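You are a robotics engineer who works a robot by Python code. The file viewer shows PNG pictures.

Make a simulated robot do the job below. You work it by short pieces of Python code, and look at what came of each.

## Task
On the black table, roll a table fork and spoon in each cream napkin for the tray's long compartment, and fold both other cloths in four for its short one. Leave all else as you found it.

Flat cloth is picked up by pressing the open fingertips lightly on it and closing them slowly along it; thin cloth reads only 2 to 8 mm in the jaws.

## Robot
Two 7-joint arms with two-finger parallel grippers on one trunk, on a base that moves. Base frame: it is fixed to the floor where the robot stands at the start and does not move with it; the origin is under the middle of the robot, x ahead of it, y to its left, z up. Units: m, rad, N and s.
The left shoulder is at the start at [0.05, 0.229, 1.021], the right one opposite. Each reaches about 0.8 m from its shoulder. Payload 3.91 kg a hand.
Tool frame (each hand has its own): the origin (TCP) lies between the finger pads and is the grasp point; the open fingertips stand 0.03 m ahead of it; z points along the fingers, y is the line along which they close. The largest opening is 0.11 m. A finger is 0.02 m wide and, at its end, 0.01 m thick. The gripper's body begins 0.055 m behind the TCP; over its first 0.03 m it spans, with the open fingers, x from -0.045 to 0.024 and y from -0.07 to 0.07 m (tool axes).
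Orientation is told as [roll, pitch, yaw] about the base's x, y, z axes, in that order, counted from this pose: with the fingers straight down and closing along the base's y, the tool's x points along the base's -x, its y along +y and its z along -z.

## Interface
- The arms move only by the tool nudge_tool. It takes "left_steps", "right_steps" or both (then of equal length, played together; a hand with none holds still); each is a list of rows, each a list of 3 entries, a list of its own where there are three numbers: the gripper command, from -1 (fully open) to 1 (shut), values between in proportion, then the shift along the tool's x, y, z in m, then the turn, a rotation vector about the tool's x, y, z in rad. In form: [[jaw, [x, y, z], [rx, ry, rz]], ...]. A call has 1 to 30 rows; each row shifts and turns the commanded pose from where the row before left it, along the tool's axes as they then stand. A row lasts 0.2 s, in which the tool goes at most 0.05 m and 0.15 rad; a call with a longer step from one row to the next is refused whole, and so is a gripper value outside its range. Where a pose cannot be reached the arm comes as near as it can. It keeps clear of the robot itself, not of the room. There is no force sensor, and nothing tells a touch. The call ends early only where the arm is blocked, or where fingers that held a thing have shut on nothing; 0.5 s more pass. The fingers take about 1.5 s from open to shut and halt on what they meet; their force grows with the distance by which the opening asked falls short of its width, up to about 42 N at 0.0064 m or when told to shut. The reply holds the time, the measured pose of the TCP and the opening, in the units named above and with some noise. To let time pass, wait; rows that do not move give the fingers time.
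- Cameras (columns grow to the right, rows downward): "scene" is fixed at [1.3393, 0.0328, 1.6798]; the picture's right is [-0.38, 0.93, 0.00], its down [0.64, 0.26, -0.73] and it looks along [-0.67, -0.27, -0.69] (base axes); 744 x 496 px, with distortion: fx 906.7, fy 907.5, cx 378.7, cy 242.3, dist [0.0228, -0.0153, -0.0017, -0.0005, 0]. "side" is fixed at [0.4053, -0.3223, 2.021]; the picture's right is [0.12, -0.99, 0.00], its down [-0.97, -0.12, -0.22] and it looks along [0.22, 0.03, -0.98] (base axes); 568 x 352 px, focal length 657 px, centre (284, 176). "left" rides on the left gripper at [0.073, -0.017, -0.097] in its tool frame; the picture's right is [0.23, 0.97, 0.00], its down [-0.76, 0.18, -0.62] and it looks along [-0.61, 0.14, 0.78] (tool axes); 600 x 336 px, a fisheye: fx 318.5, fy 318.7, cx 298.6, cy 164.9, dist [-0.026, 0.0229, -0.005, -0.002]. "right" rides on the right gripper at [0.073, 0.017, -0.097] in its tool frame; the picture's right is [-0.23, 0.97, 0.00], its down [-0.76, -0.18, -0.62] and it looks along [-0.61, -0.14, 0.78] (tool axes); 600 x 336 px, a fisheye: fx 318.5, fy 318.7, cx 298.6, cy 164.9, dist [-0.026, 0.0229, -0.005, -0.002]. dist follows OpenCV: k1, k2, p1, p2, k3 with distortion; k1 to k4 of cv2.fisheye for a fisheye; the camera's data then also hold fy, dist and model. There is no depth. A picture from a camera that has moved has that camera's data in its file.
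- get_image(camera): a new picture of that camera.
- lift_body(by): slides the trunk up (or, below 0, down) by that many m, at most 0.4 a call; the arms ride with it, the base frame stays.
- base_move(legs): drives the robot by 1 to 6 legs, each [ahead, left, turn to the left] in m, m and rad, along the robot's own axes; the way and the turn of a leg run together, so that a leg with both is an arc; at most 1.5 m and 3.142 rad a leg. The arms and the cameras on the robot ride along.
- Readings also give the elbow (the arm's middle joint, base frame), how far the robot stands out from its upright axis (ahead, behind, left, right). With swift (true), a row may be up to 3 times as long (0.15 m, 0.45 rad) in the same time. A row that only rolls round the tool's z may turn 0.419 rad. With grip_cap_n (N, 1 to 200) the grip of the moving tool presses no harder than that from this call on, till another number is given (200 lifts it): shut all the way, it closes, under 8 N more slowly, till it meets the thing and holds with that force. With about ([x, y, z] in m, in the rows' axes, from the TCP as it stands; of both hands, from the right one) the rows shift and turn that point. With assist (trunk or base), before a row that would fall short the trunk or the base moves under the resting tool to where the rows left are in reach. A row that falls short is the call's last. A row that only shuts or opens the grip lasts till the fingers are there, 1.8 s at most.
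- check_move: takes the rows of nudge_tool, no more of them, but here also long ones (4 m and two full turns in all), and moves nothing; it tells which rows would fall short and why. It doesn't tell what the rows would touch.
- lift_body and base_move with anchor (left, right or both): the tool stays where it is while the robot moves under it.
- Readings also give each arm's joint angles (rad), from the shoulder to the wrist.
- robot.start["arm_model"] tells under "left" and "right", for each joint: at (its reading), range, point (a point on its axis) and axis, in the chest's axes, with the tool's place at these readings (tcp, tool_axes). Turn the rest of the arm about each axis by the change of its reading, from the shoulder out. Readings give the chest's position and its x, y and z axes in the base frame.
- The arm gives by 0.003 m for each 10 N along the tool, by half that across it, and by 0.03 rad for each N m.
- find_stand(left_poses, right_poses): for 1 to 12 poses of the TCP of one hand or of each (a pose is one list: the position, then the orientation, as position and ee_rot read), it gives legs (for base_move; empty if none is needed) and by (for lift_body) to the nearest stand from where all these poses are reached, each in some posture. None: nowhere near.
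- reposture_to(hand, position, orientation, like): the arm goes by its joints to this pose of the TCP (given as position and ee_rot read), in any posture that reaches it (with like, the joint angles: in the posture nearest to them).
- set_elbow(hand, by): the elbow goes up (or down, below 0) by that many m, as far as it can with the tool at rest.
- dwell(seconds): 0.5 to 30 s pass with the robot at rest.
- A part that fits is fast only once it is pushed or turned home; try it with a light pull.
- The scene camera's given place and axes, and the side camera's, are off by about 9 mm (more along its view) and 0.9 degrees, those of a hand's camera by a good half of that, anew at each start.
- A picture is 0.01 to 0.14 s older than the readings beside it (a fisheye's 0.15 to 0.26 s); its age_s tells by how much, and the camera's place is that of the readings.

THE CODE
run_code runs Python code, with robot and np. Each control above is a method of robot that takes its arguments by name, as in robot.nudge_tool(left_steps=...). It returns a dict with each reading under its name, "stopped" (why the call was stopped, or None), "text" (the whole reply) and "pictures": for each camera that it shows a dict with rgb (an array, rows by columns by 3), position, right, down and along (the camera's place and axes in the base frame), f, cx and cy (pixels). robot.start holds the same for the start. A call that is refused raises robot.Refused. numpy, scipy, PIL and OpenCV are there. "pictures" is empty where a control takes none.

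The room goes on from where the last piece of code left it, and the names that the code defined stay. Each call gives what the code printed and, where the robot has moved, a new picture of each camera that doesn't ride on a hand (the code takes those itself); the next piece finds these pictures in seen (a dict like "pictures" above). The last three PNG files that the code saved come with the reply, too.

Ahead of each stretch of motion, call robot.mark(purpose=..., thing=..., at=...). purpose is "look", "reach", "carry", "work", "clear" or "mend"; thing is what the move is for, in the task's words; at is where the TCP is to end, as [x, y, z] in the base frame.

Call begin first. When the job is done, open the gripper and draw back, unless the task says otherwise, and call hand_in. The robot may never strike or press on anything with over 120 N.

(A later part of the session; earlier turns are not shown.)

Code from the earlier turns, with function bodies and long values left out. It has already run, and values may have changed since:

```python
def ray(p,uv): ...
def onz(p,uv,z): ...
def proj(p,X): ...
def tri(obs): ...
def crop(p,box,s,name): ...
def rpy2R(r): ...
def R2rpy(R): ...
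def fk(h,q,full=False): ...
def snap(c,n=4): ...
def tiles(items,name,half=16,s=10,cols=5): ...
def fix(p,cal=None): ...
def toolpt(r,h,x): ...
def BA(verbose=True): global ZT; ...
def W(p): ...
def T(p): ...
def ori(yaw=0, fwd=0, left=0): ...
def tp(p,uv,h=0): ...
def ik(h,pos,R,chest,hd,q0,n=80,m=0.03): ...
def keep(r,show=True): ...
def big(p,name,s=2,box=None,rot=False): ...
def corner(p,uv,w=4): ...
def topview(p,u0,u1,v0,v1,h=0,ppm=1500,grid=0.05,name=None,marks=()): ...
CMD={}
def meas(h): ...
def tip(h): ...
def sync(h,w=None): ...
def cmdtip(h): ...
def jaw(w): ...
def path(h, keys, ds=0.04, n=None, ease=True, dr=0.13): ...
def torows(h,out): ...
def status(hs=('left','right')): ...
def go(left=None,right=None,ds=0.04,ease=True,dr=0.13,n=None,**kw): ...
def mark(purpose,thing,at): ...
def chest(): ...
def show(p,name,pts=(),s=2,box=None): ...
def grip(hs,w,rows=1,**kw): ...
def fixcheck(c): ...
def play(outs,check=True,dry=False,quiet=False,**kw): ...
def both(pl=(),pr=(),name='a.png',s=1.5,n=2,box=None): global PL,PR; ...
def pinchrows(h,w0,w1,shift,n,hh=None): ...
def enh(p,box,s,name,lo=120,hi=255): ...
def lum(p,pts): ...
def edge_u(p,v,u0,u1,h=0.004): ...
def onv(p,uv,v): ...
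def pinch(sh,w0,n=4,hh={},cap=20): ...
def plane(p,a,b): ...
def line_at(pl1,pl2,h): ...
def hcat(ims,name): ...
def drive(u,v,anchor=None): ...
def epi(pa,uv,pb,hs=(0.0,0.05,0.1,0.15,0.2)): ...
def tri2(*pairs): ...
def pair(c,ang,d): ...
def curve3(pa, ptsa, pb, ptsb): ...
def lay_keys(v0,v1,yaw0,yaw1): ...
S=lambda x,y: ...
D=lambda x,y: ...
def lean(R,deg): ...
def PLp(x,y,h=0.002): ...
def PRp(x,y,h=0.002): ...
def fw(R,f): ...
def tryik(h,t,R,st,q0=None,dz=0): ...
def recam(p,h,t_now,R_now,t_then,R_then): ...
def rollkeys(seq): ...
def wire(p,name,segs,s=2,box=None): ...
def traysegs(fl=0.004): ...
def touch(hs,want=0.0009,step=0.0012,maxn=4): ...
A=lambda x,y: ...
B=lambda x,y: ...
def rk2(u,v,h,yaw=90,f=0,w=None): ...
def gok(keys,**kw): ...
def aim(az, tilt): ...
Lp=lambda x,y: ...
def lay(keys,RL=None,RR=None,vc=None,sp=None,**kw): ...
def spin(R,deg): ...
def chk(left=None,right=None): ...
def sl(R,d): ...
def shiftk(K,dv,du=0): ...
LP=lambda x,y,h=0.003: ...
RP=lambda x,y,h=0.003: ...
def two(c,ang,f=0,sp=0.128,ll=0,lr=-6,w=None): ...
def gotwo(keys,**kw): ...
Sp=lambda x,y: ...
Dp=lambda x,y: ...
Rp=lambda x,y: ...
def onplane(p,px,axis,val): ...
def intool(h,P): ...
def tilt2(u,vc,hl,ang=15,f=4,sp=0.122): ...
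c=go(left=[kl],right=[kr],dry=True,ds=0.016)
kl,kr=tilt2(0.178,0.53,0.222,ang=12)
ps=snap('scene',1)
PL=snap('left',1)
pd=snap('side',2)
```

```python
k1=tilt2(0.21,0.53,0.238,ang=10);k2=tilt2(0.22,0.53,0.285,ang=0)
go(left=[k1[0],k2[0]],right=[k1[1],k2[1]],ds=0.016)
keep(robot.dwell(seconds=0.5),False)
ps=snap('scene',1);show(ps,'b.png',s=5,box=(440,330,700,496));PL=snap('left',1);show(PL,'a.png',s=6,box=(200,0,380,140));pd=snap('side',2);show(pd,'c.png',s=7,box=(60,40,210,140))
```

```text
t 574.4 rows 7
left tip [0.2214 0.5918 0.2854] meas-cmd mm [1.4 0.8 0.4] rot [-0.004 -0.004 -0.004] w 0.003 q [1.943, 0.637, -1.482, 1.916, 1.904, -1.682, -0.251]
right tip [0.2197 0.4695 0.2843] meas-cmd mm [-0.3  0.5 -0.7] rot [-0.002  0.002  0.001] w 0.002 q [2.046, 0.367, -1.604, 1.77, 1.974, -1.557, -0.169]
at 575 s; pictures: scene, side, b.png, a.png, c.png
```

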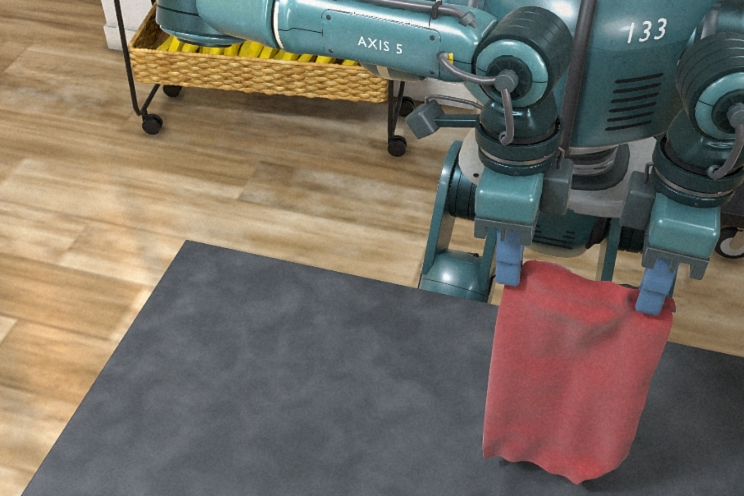

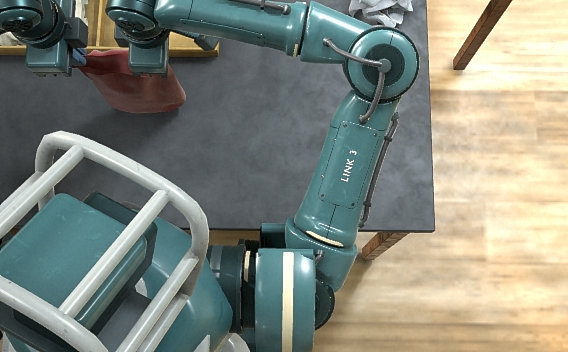

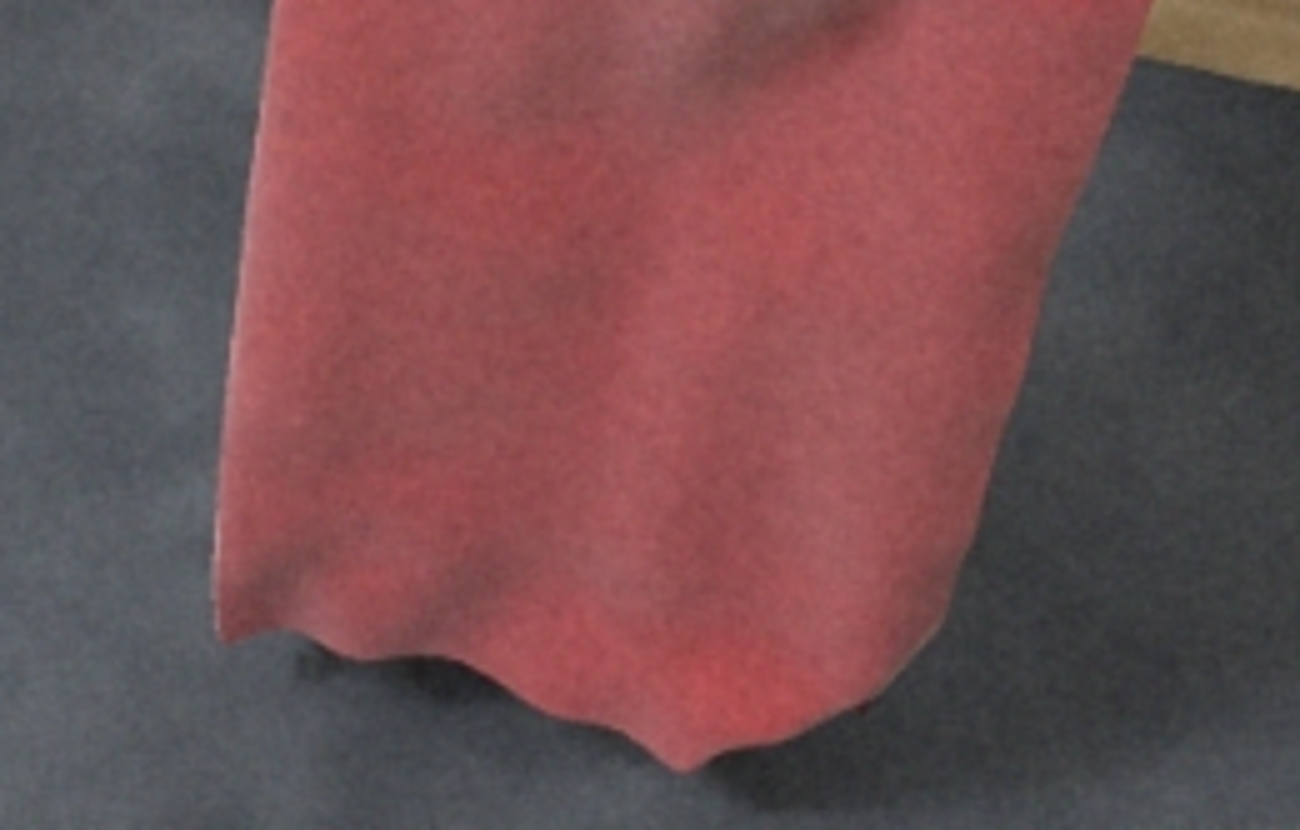

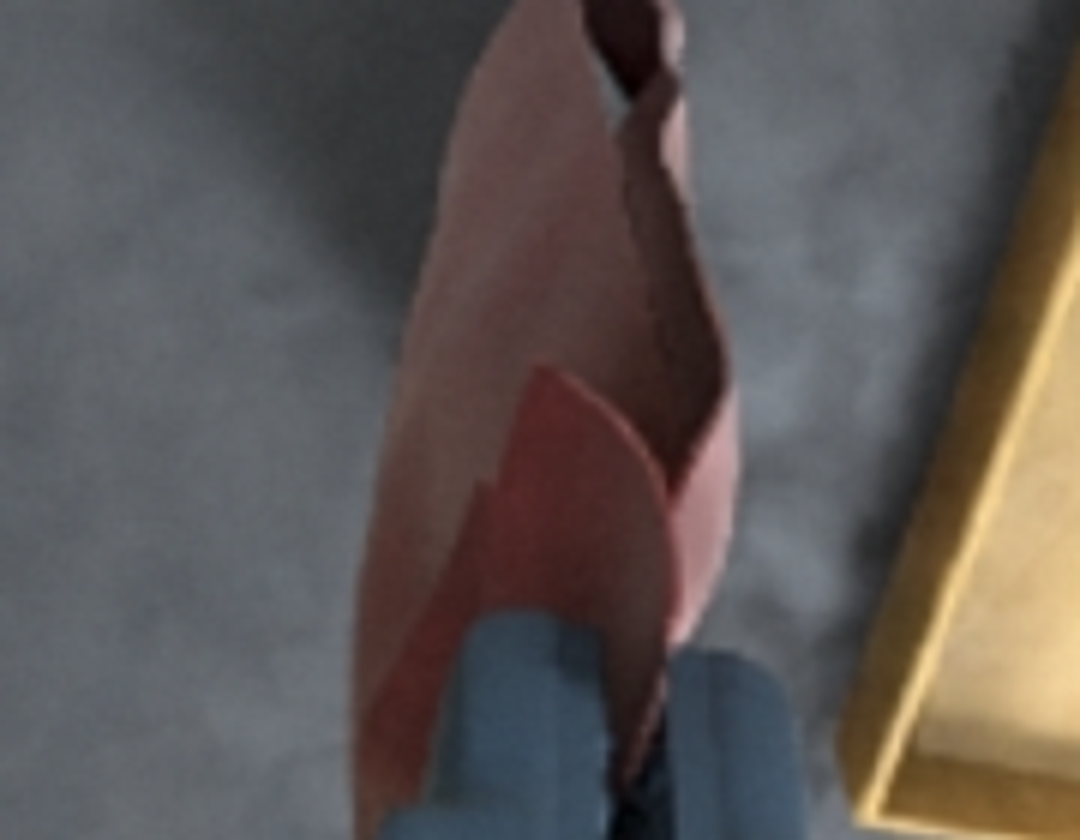

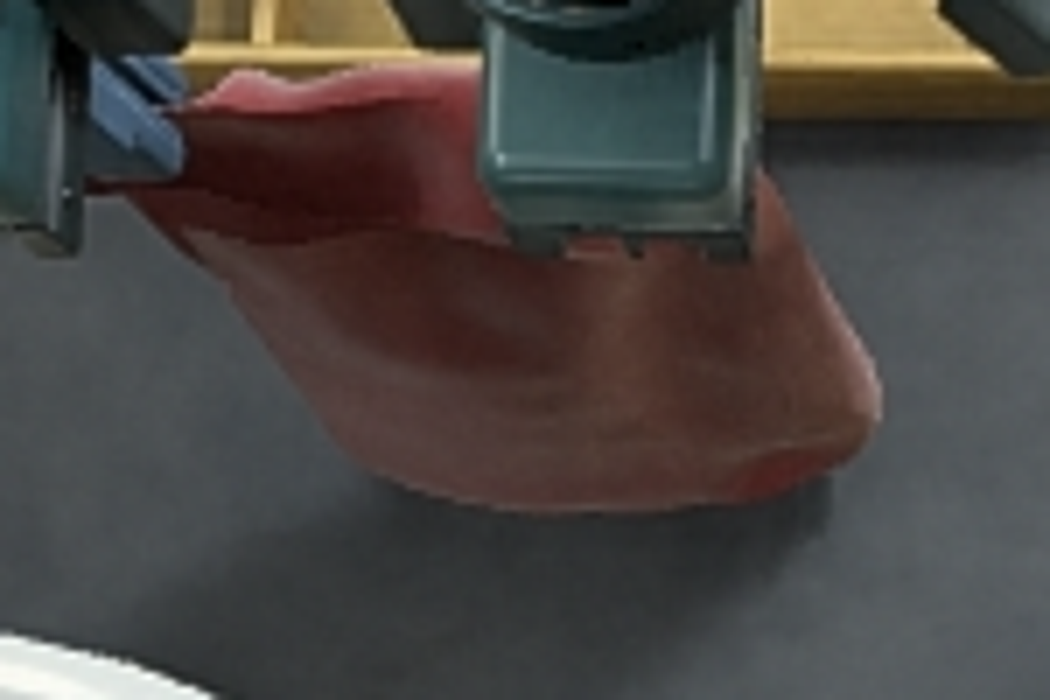

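```python
mark('carry','red cloth',(0.46,0.525,0.025))
VT=0.525
def kk(u,h,f,w=None,vc=None): return ((u,vc or VT,h),90,f,0.122,-3,-3,w)
K1=[kk(0.30,0.305,12),kk(0.375,0.298,20)];K2=[kk(0.376,0.226,20)];K3=[kk(0.432,0.226,24),kk(0.495,0.168,32),kk(0.556,0.108,40)]
ks=[two(*k) for k in K1+K2+K3+[kk(0.50,0.085,36),kk(0.458,0.022,28),kk(0.425,0.035,28,0.05),kk(0.41,0.09,25,0.05)]]
c=chk([k[0] for k in ks],[k[1] for k in ks])
if fixcheck(c):
    gotwo(K1,ds=0.022,quiet=True)
    gotwo(K2,ds=0.016)
    both(name='a.png',n=1,s=4,box=(170,0,420,130));pd=snap('side',2);show(pd,'c.png',s=7,box=(70,0,230,70))
```

```text
every row is in reach
t 580.2 rows 6
left tip [0.3775 0.5867 0.2261] meas-cmd mm [1.5 0.7 0.1] rot [ 0.002 -0.002  0.   ] w 0.003 q [1.805, 0.522, -1.616, 1.609, 1.487, -1.428, -0.476]
right tip [0.3754 0.4643 0.2253] meas-cmd mm [-0.6  0.3 -0.7] rot [-0.002  0.001  0.001] w 0.002 q [1.913, 0.295, -1.766, 1.485, 1.602, -1.326, -0.387]
at 581 s; pictures: scene, side, a.png, c.png
```

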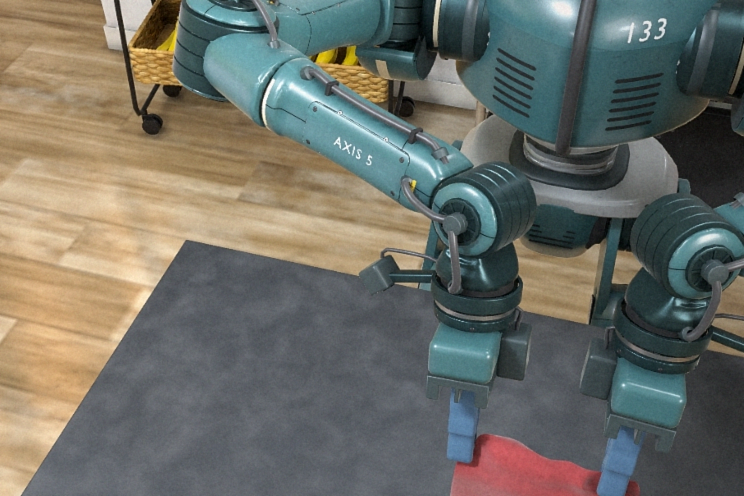

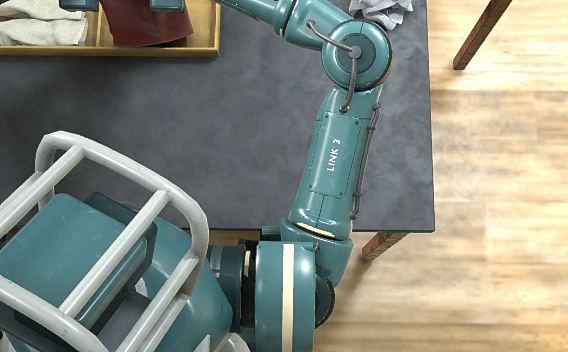

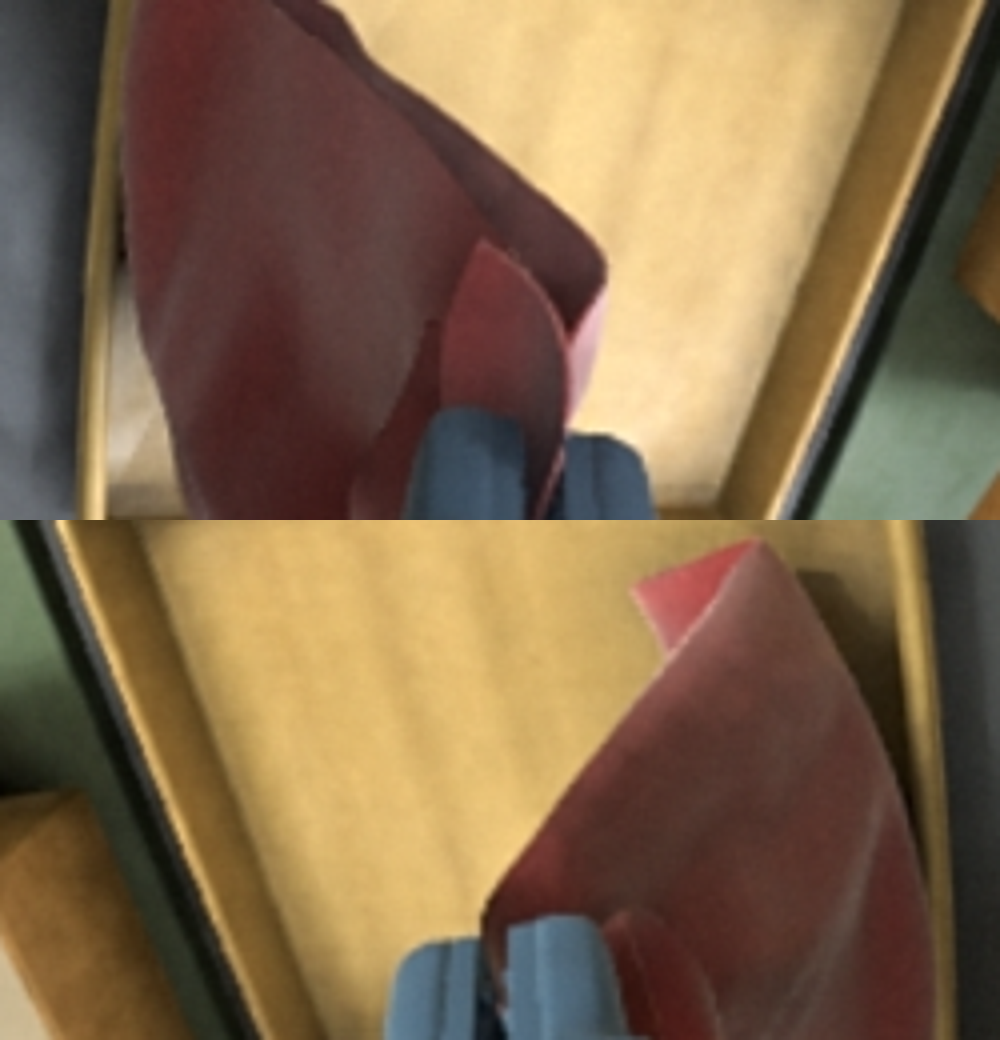

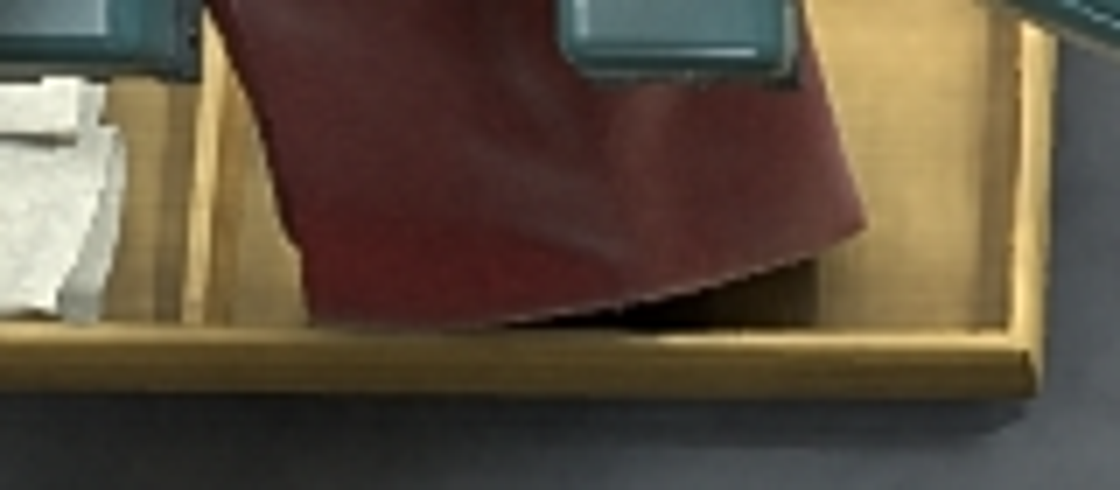

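```python
gotwo([kk(0.44,0.23,24)],ds=0.016)
both(name='a.png',n=1,s=4,box=(130,0,450,130));pd=snap('side',2);show(pd,'c.png',s=7,box=(70,0,230,70))
```

```text
t 582.1 rows 6
left tip [0.4408 0.5859 0.2307] meas-cmd mm [ 0.8 -0.1  0.7] rot [ 0.003 -0.001  0.002] w 0.003 q [1.773, 0.426, -1.609, 1.363, 1.429, -1.367, -0.618]
right tip [0.4392 0.464  0.2297] meas-cmd mm [-0.8  0.  -0.3] rot [-0.001 -0.002  0.001] w 0.002 q [1.876, 0.211, -1.78, 1.236, 1.567, -1.267, -0.541]
at 583 s; pictures: scene, side, a.png, c.png
```

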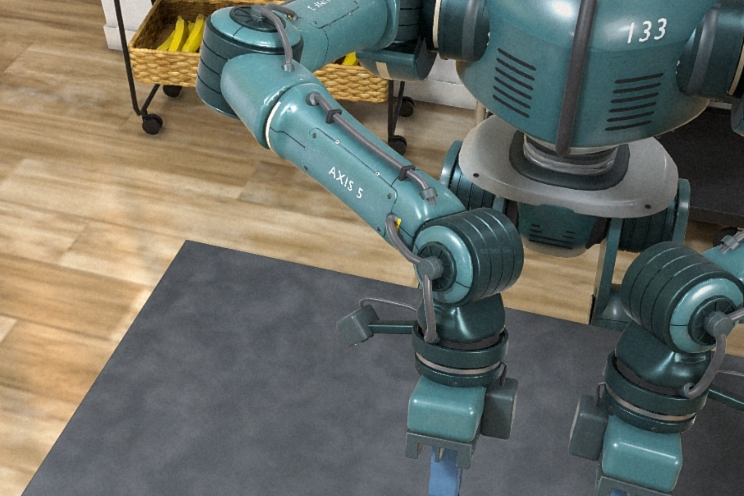

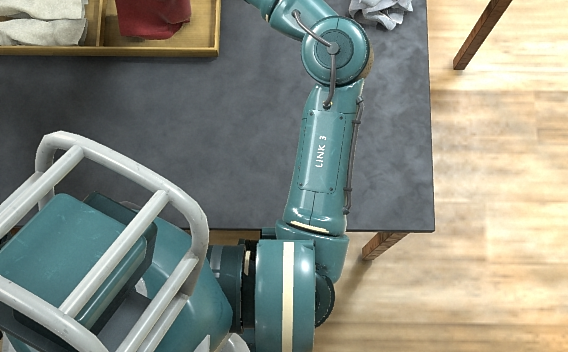

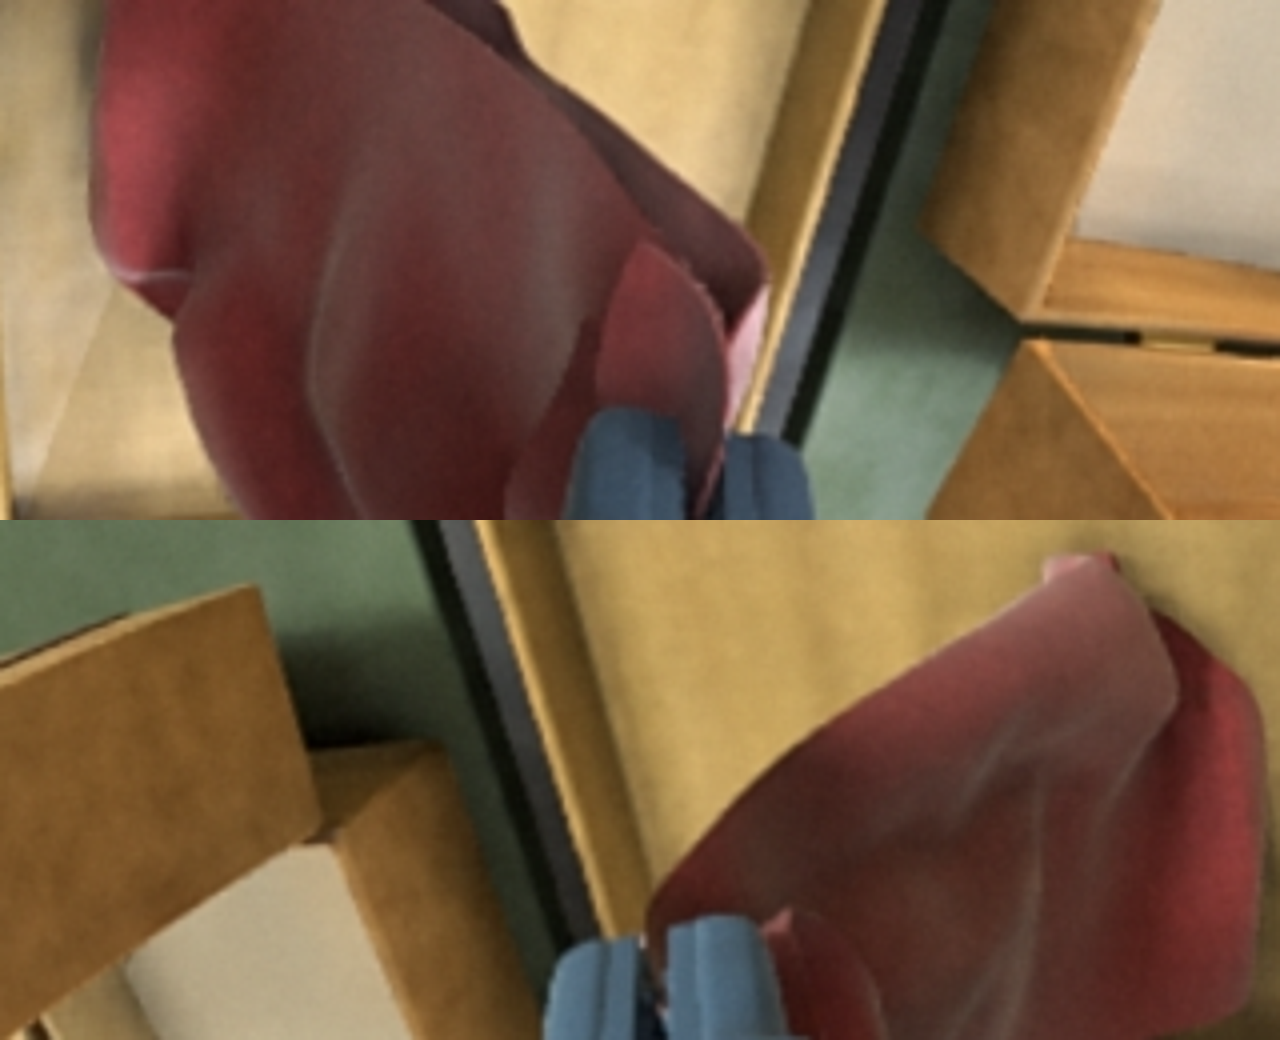

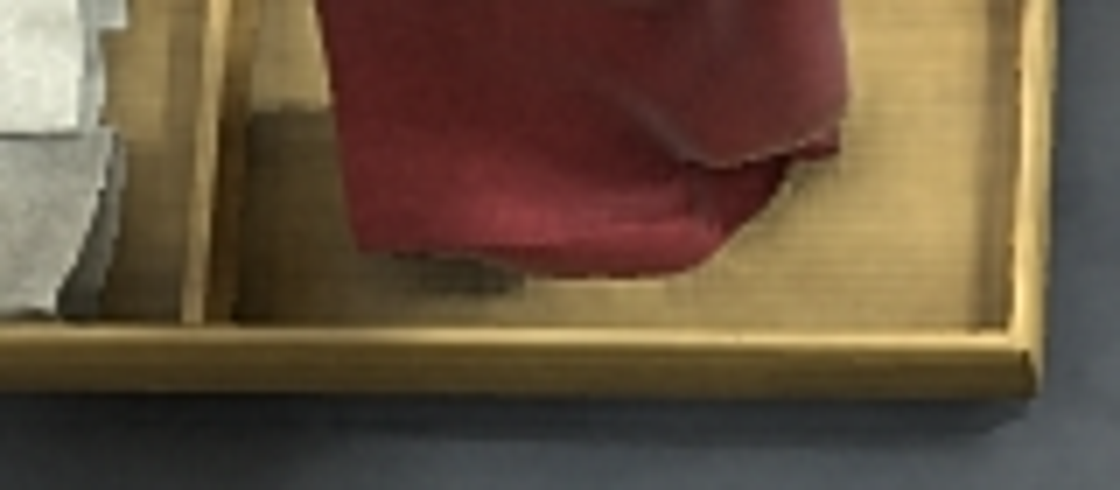

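```python
kl,kr=two(*kk(0.495,0.19,32))
kr=((kr[0][0]+0.006,kr[0][1]+0.002,0.213),kr[1],None)
go(left=[kl],right=[kr],ds=0.016)
both(name='a.png',n=1,s=4,box=(100,0,480,130));pd=snap('side',2);show(pd,'c.png',s=7,box=(70,0,230,70))
```

```text
t 584.5 rows 6
left tip [0.4962 0.5858 0.1903] meas-cmd mm [ 1.2 -0.2  0.3] rot [ 0.    -0.005 -0.001] w 0.003 q [1.688, 0.379, -1.669, 1.246, 1.274, -1.159, -0.632]
right tip [0.5011 0.4662 0.2123] meas-cmd mm [ 0.1  0.2 -0.7] rot [-0.    -0.001 -0.   ] w 0.002 q [1.794, 0.131, -1.805, 1.04, 1.44, -1.126, -0.604]
at 585 s; pictures: scene, side, a.png, c.png
```

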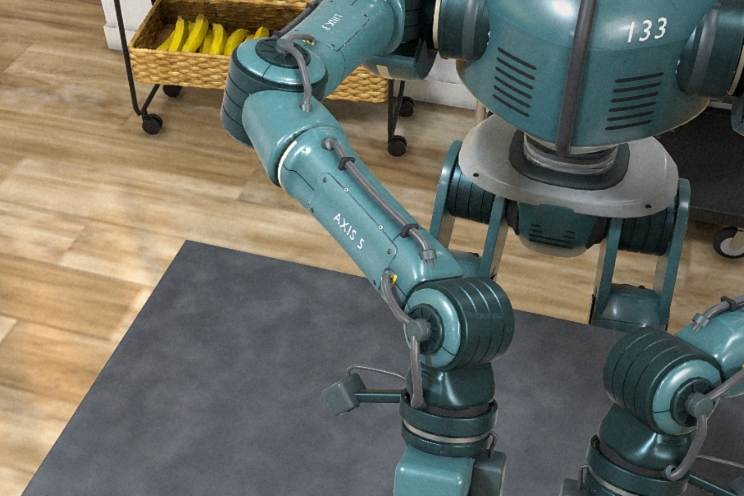

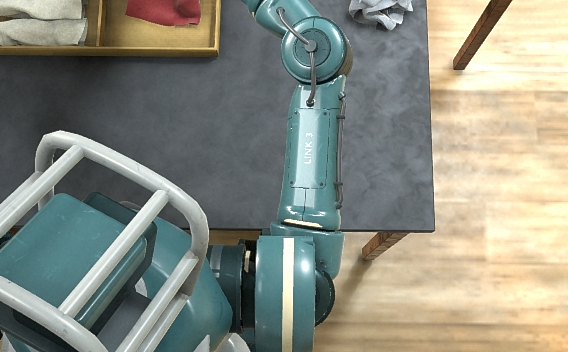

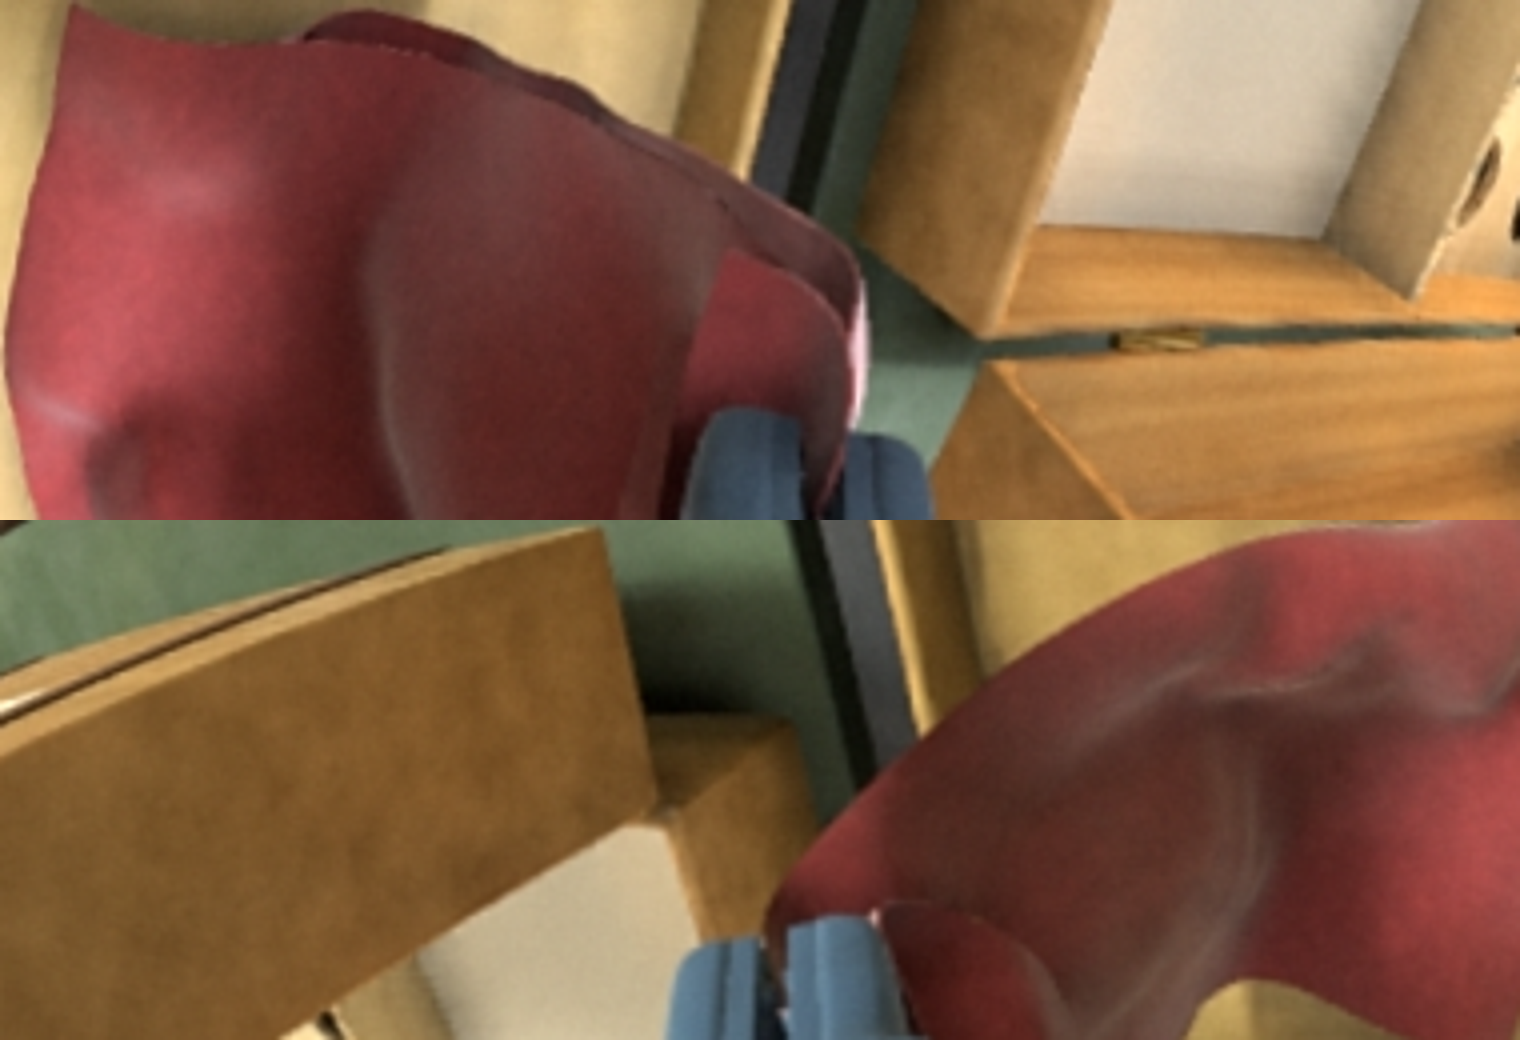

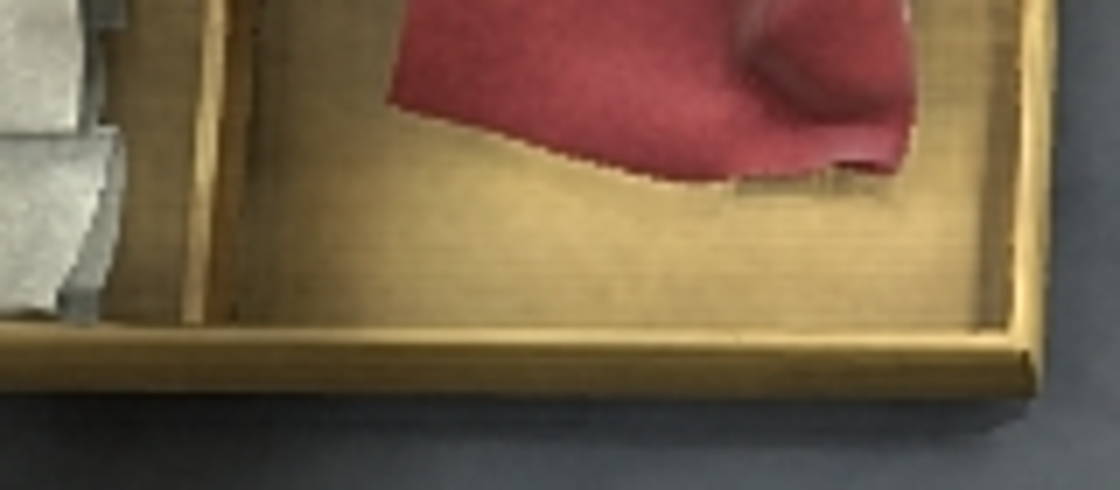

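```python
mark('mend','red cloth, tucked corner',(0.075,0.50,0.01))
VT=0.50
K1=[kk(0.46,0.27,28,vc=0.523),kk(0.40,0.308,20,vc=0.515),kk(0.305,0.295,10)];K2=[kk(0.285,0.245,8),kk(0.225,0.175,4),kk(0.155,0.10,0),kk(0.10,0.04,0),kk(0.07,0.009,0)]
ks=[two(*k) for k in K1+K2]
c=chk([k[0] for k in ks],[k[1] for k in ks])
if fixcheck(c):
    gotwo(K1,ds=0.022,quiet=True)
    gotwo(K2,ds=0.03)
    both(name='a.png',n=2);pd=snap('side',4);show(pd,'c.png',s=6,box=(80,40,240,170));ps=snap('scene',3);show(ps,'b.png',s=4,box=(420,300,700,496))
```

```text
every row is in reach
t 592.0 rows 14
left tip [0.0721 0.561  0.0081] meas-cmd mm [ 2.1  0.  -0.9] rot [ 0.005 -0.005  0.001] w 0.003 q [1.41, 0.518, -1.922, 2.354, 1.141, -1.332, 0.337]
right tip [0.0694 0.4404 0.0092] meas-cmd mm [-0.6  1.4  0.2] rot [ 0.002 -0.004 -0.003] w 0.002 q [1.581, 0.353, -2.054, 2.311, 1.213, -1.169, 0.456]
at 592 s; pictures: scene, side, a.png, c.png, b.png
```

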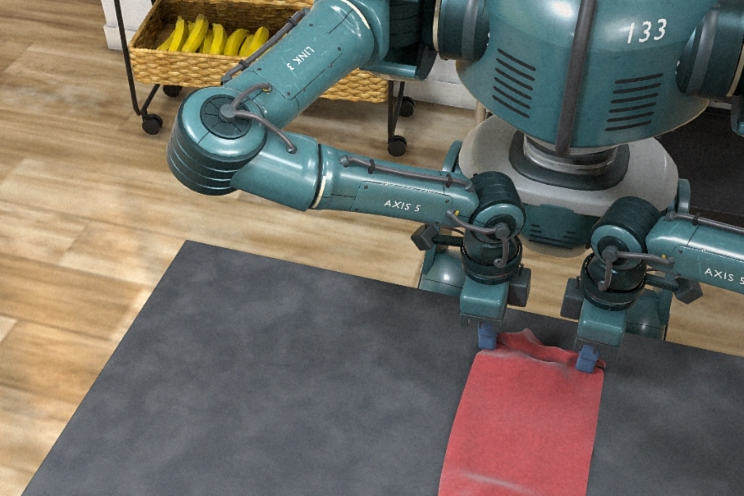

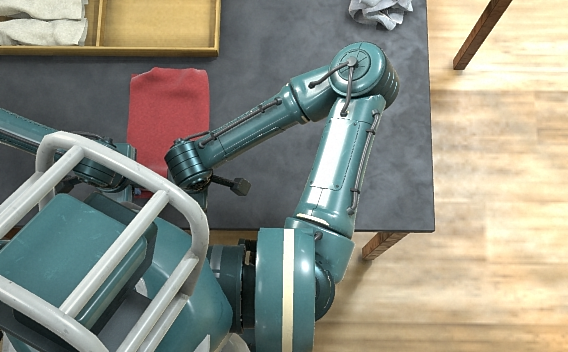

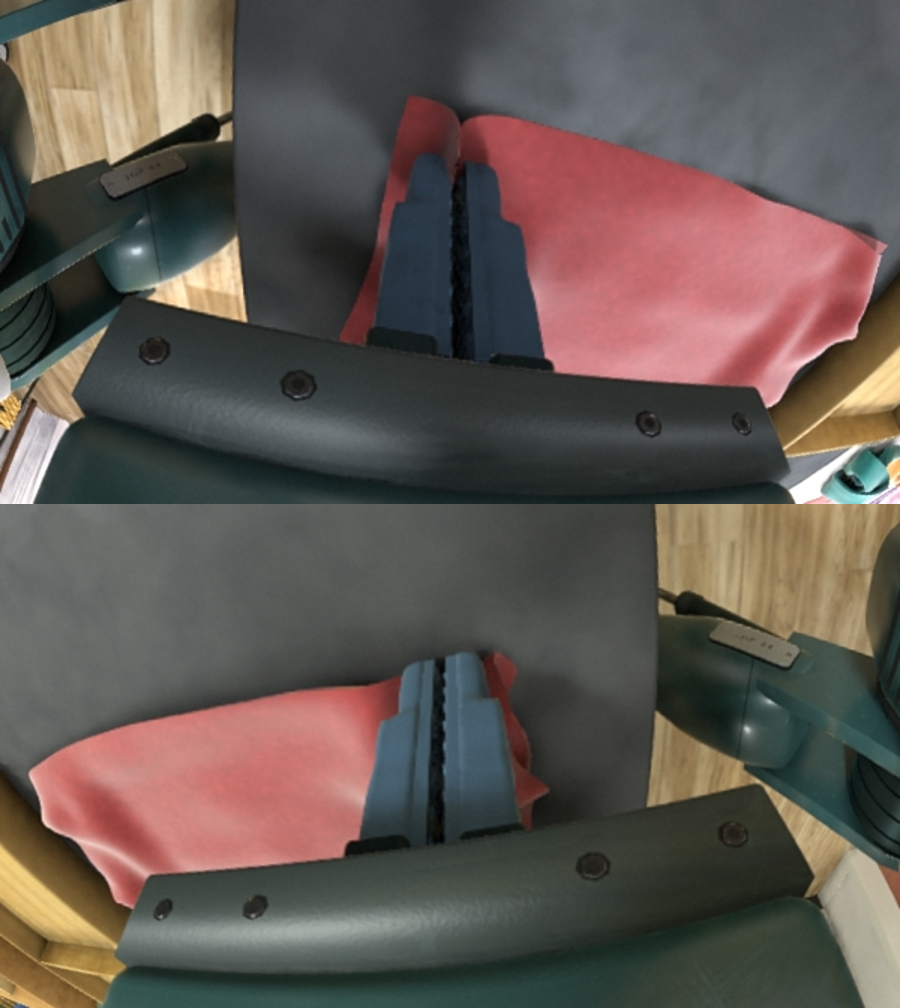

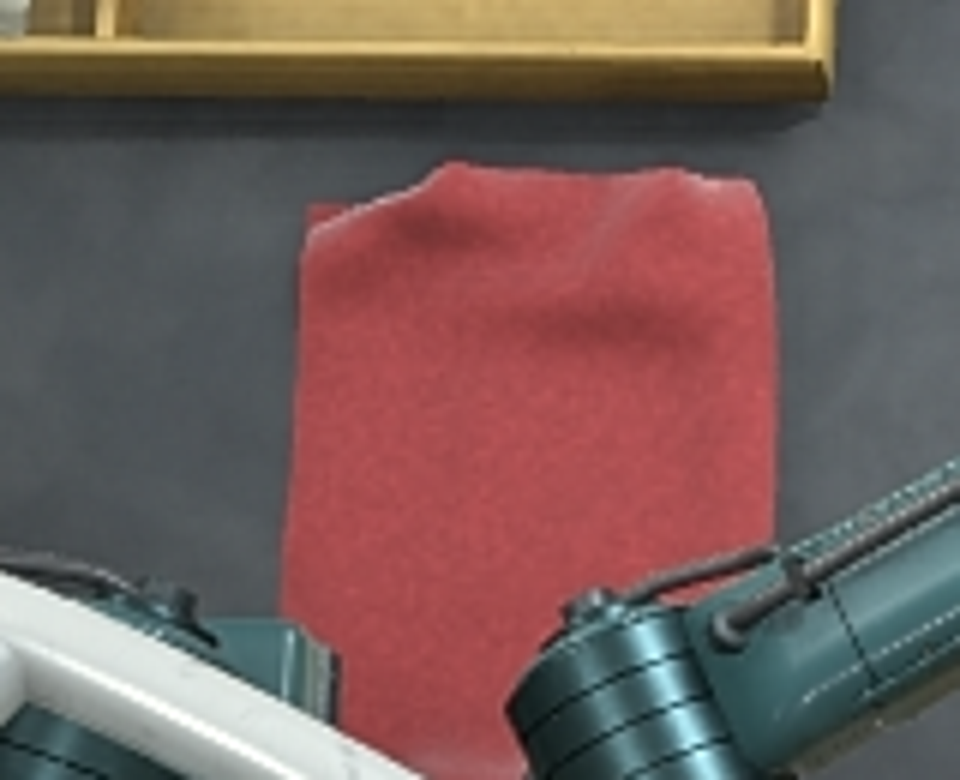

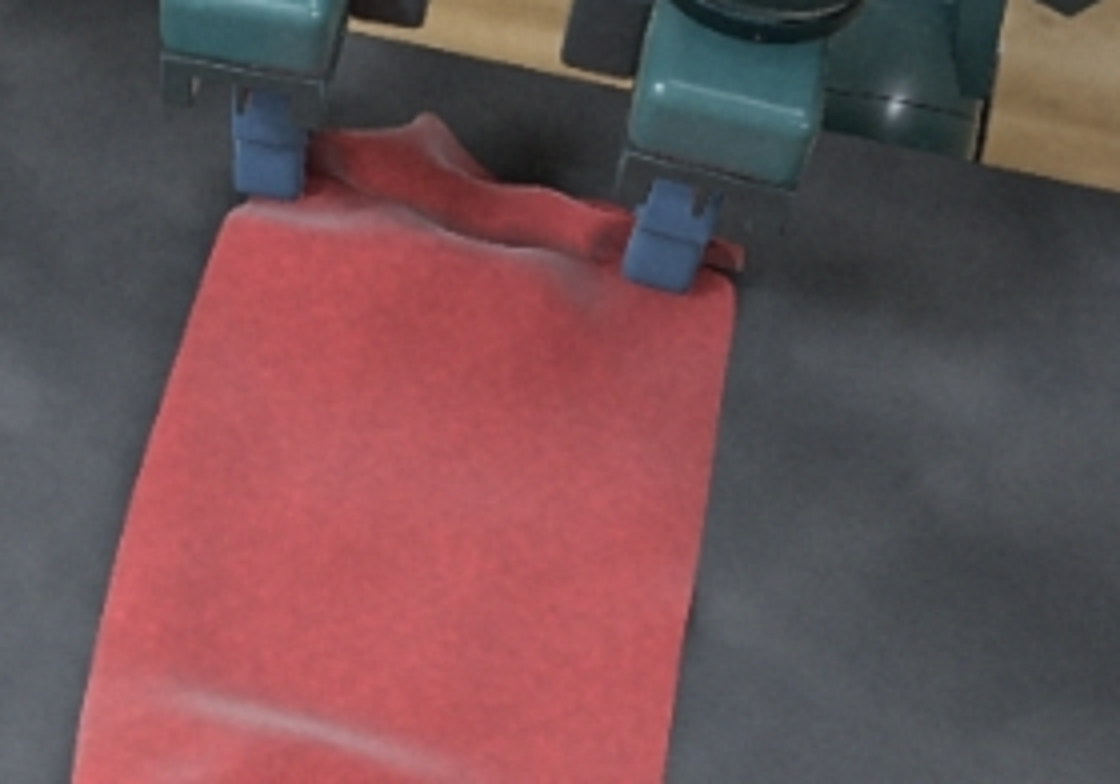

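```python
Dp=lambda x,y:(80+x/6,40+y/6)
print(tp(pd,Dp(307,237),0.01),tp(pd,Dp(450,165),0.012),tp(pd,Dp(307,205),0.002),tp(pd,Dp(760,185),0.008))
R0_=CMD['right'][1]
K1=[((0.064,0.439,0.012),R0_,0.022),((0.058,0.439,0.016),R0_,0.036)]
K2=[((0.06,0.43,0.05),R0_,0.036),((0.17,0.44,0.08),ori(120),0.036),((0.27,0.52,0.07),ori(180),0.036),((0.292,0.562,0.05),ori(205),0.036)]
c=go(right=K1+K2,dry=True,dr=0.148)
if fixcheck(c):
    go(right=K1,n=3,quiet=True)
    go(right=K2,dr=0.148)
    both(name='a.png',n=3,s=1.8);pd=snap('side',4);show(pd,'c.png',s=6,box=(80,40,240,170))
```

```text
[[0.2877 0.5817 0.01  ]] [[0.3121 0.5361 0.012 ]] [[0.3017 0.5844 0.002 ]] [[0.3078 0.4354 0.008 ]]
18 every row is in reach
t 596.6 rows 16
right tip [0.2925 0.5622 0.0491] meas-cmd mm [ 0.5  0.2 -0.9] rot [-0.002 -0.003 -0.005] w 0.0356 q [1.585, -0.047, -1.848, 1.225, 1.677, -1.316, -2.316]
at 597 s; pictures: scene, side, a.png, c.png
```

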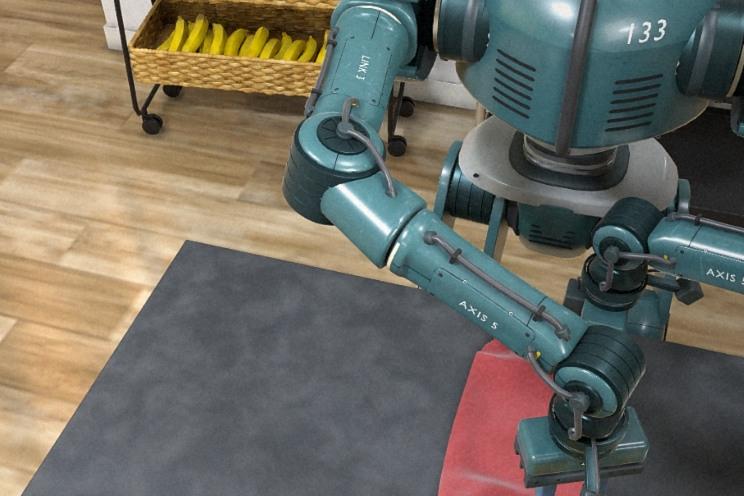

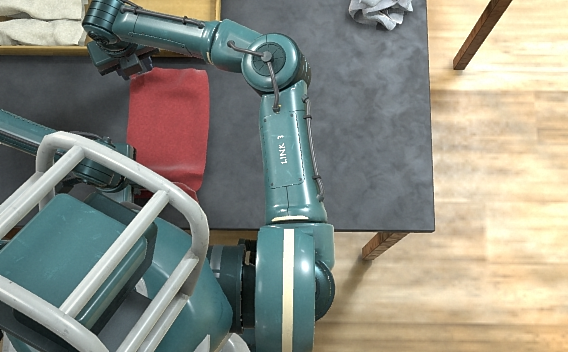

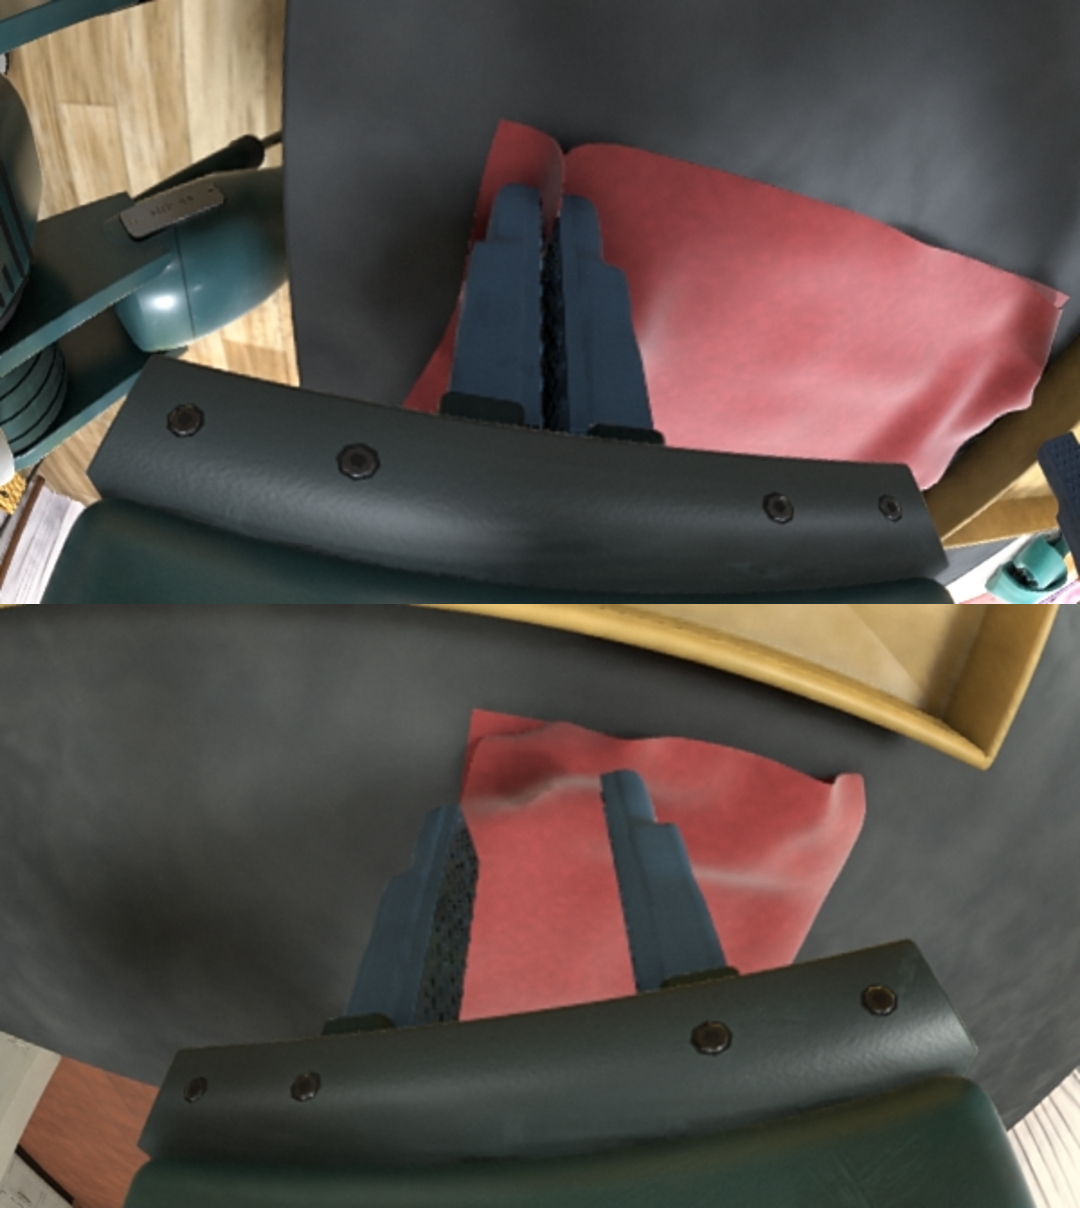

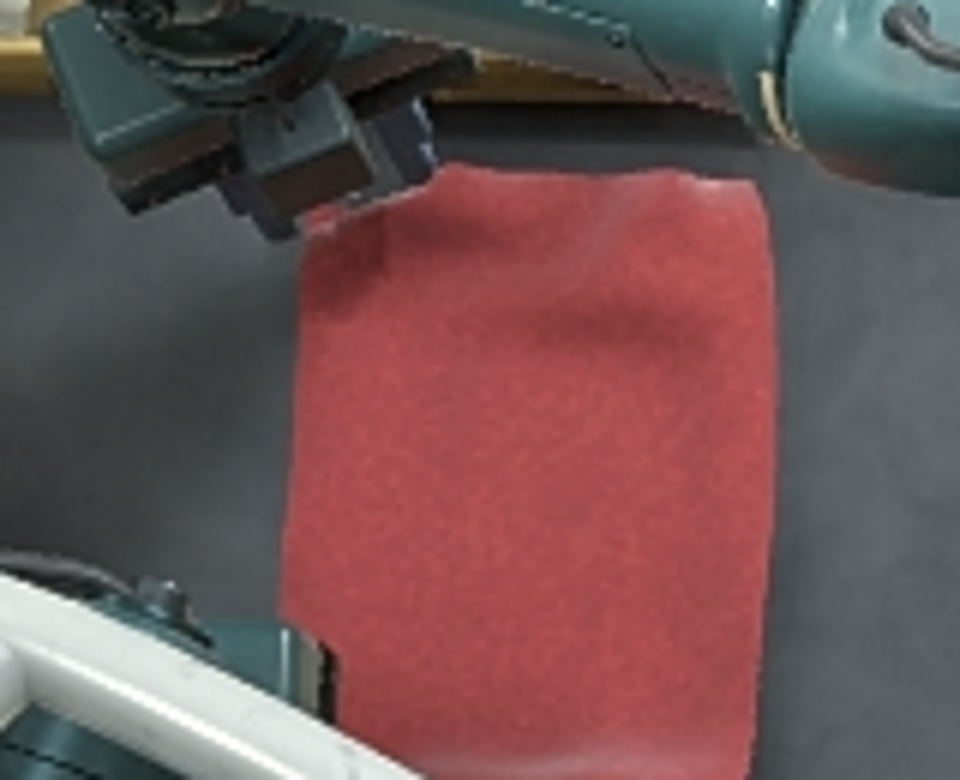

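```python
PR=snap('right',8);show(PR,'a.png',s=9,box=(245,45,385,135));show(PR,'b.png',s=9,box=(380,60,500,150))
topview(PR,0.22,0.35,0.41,0.62,h=0.006,ppm=5500,grid=0.02,name='c.png')
```

```text
at 597 s; pictures: a.png, b.png, c.png
```

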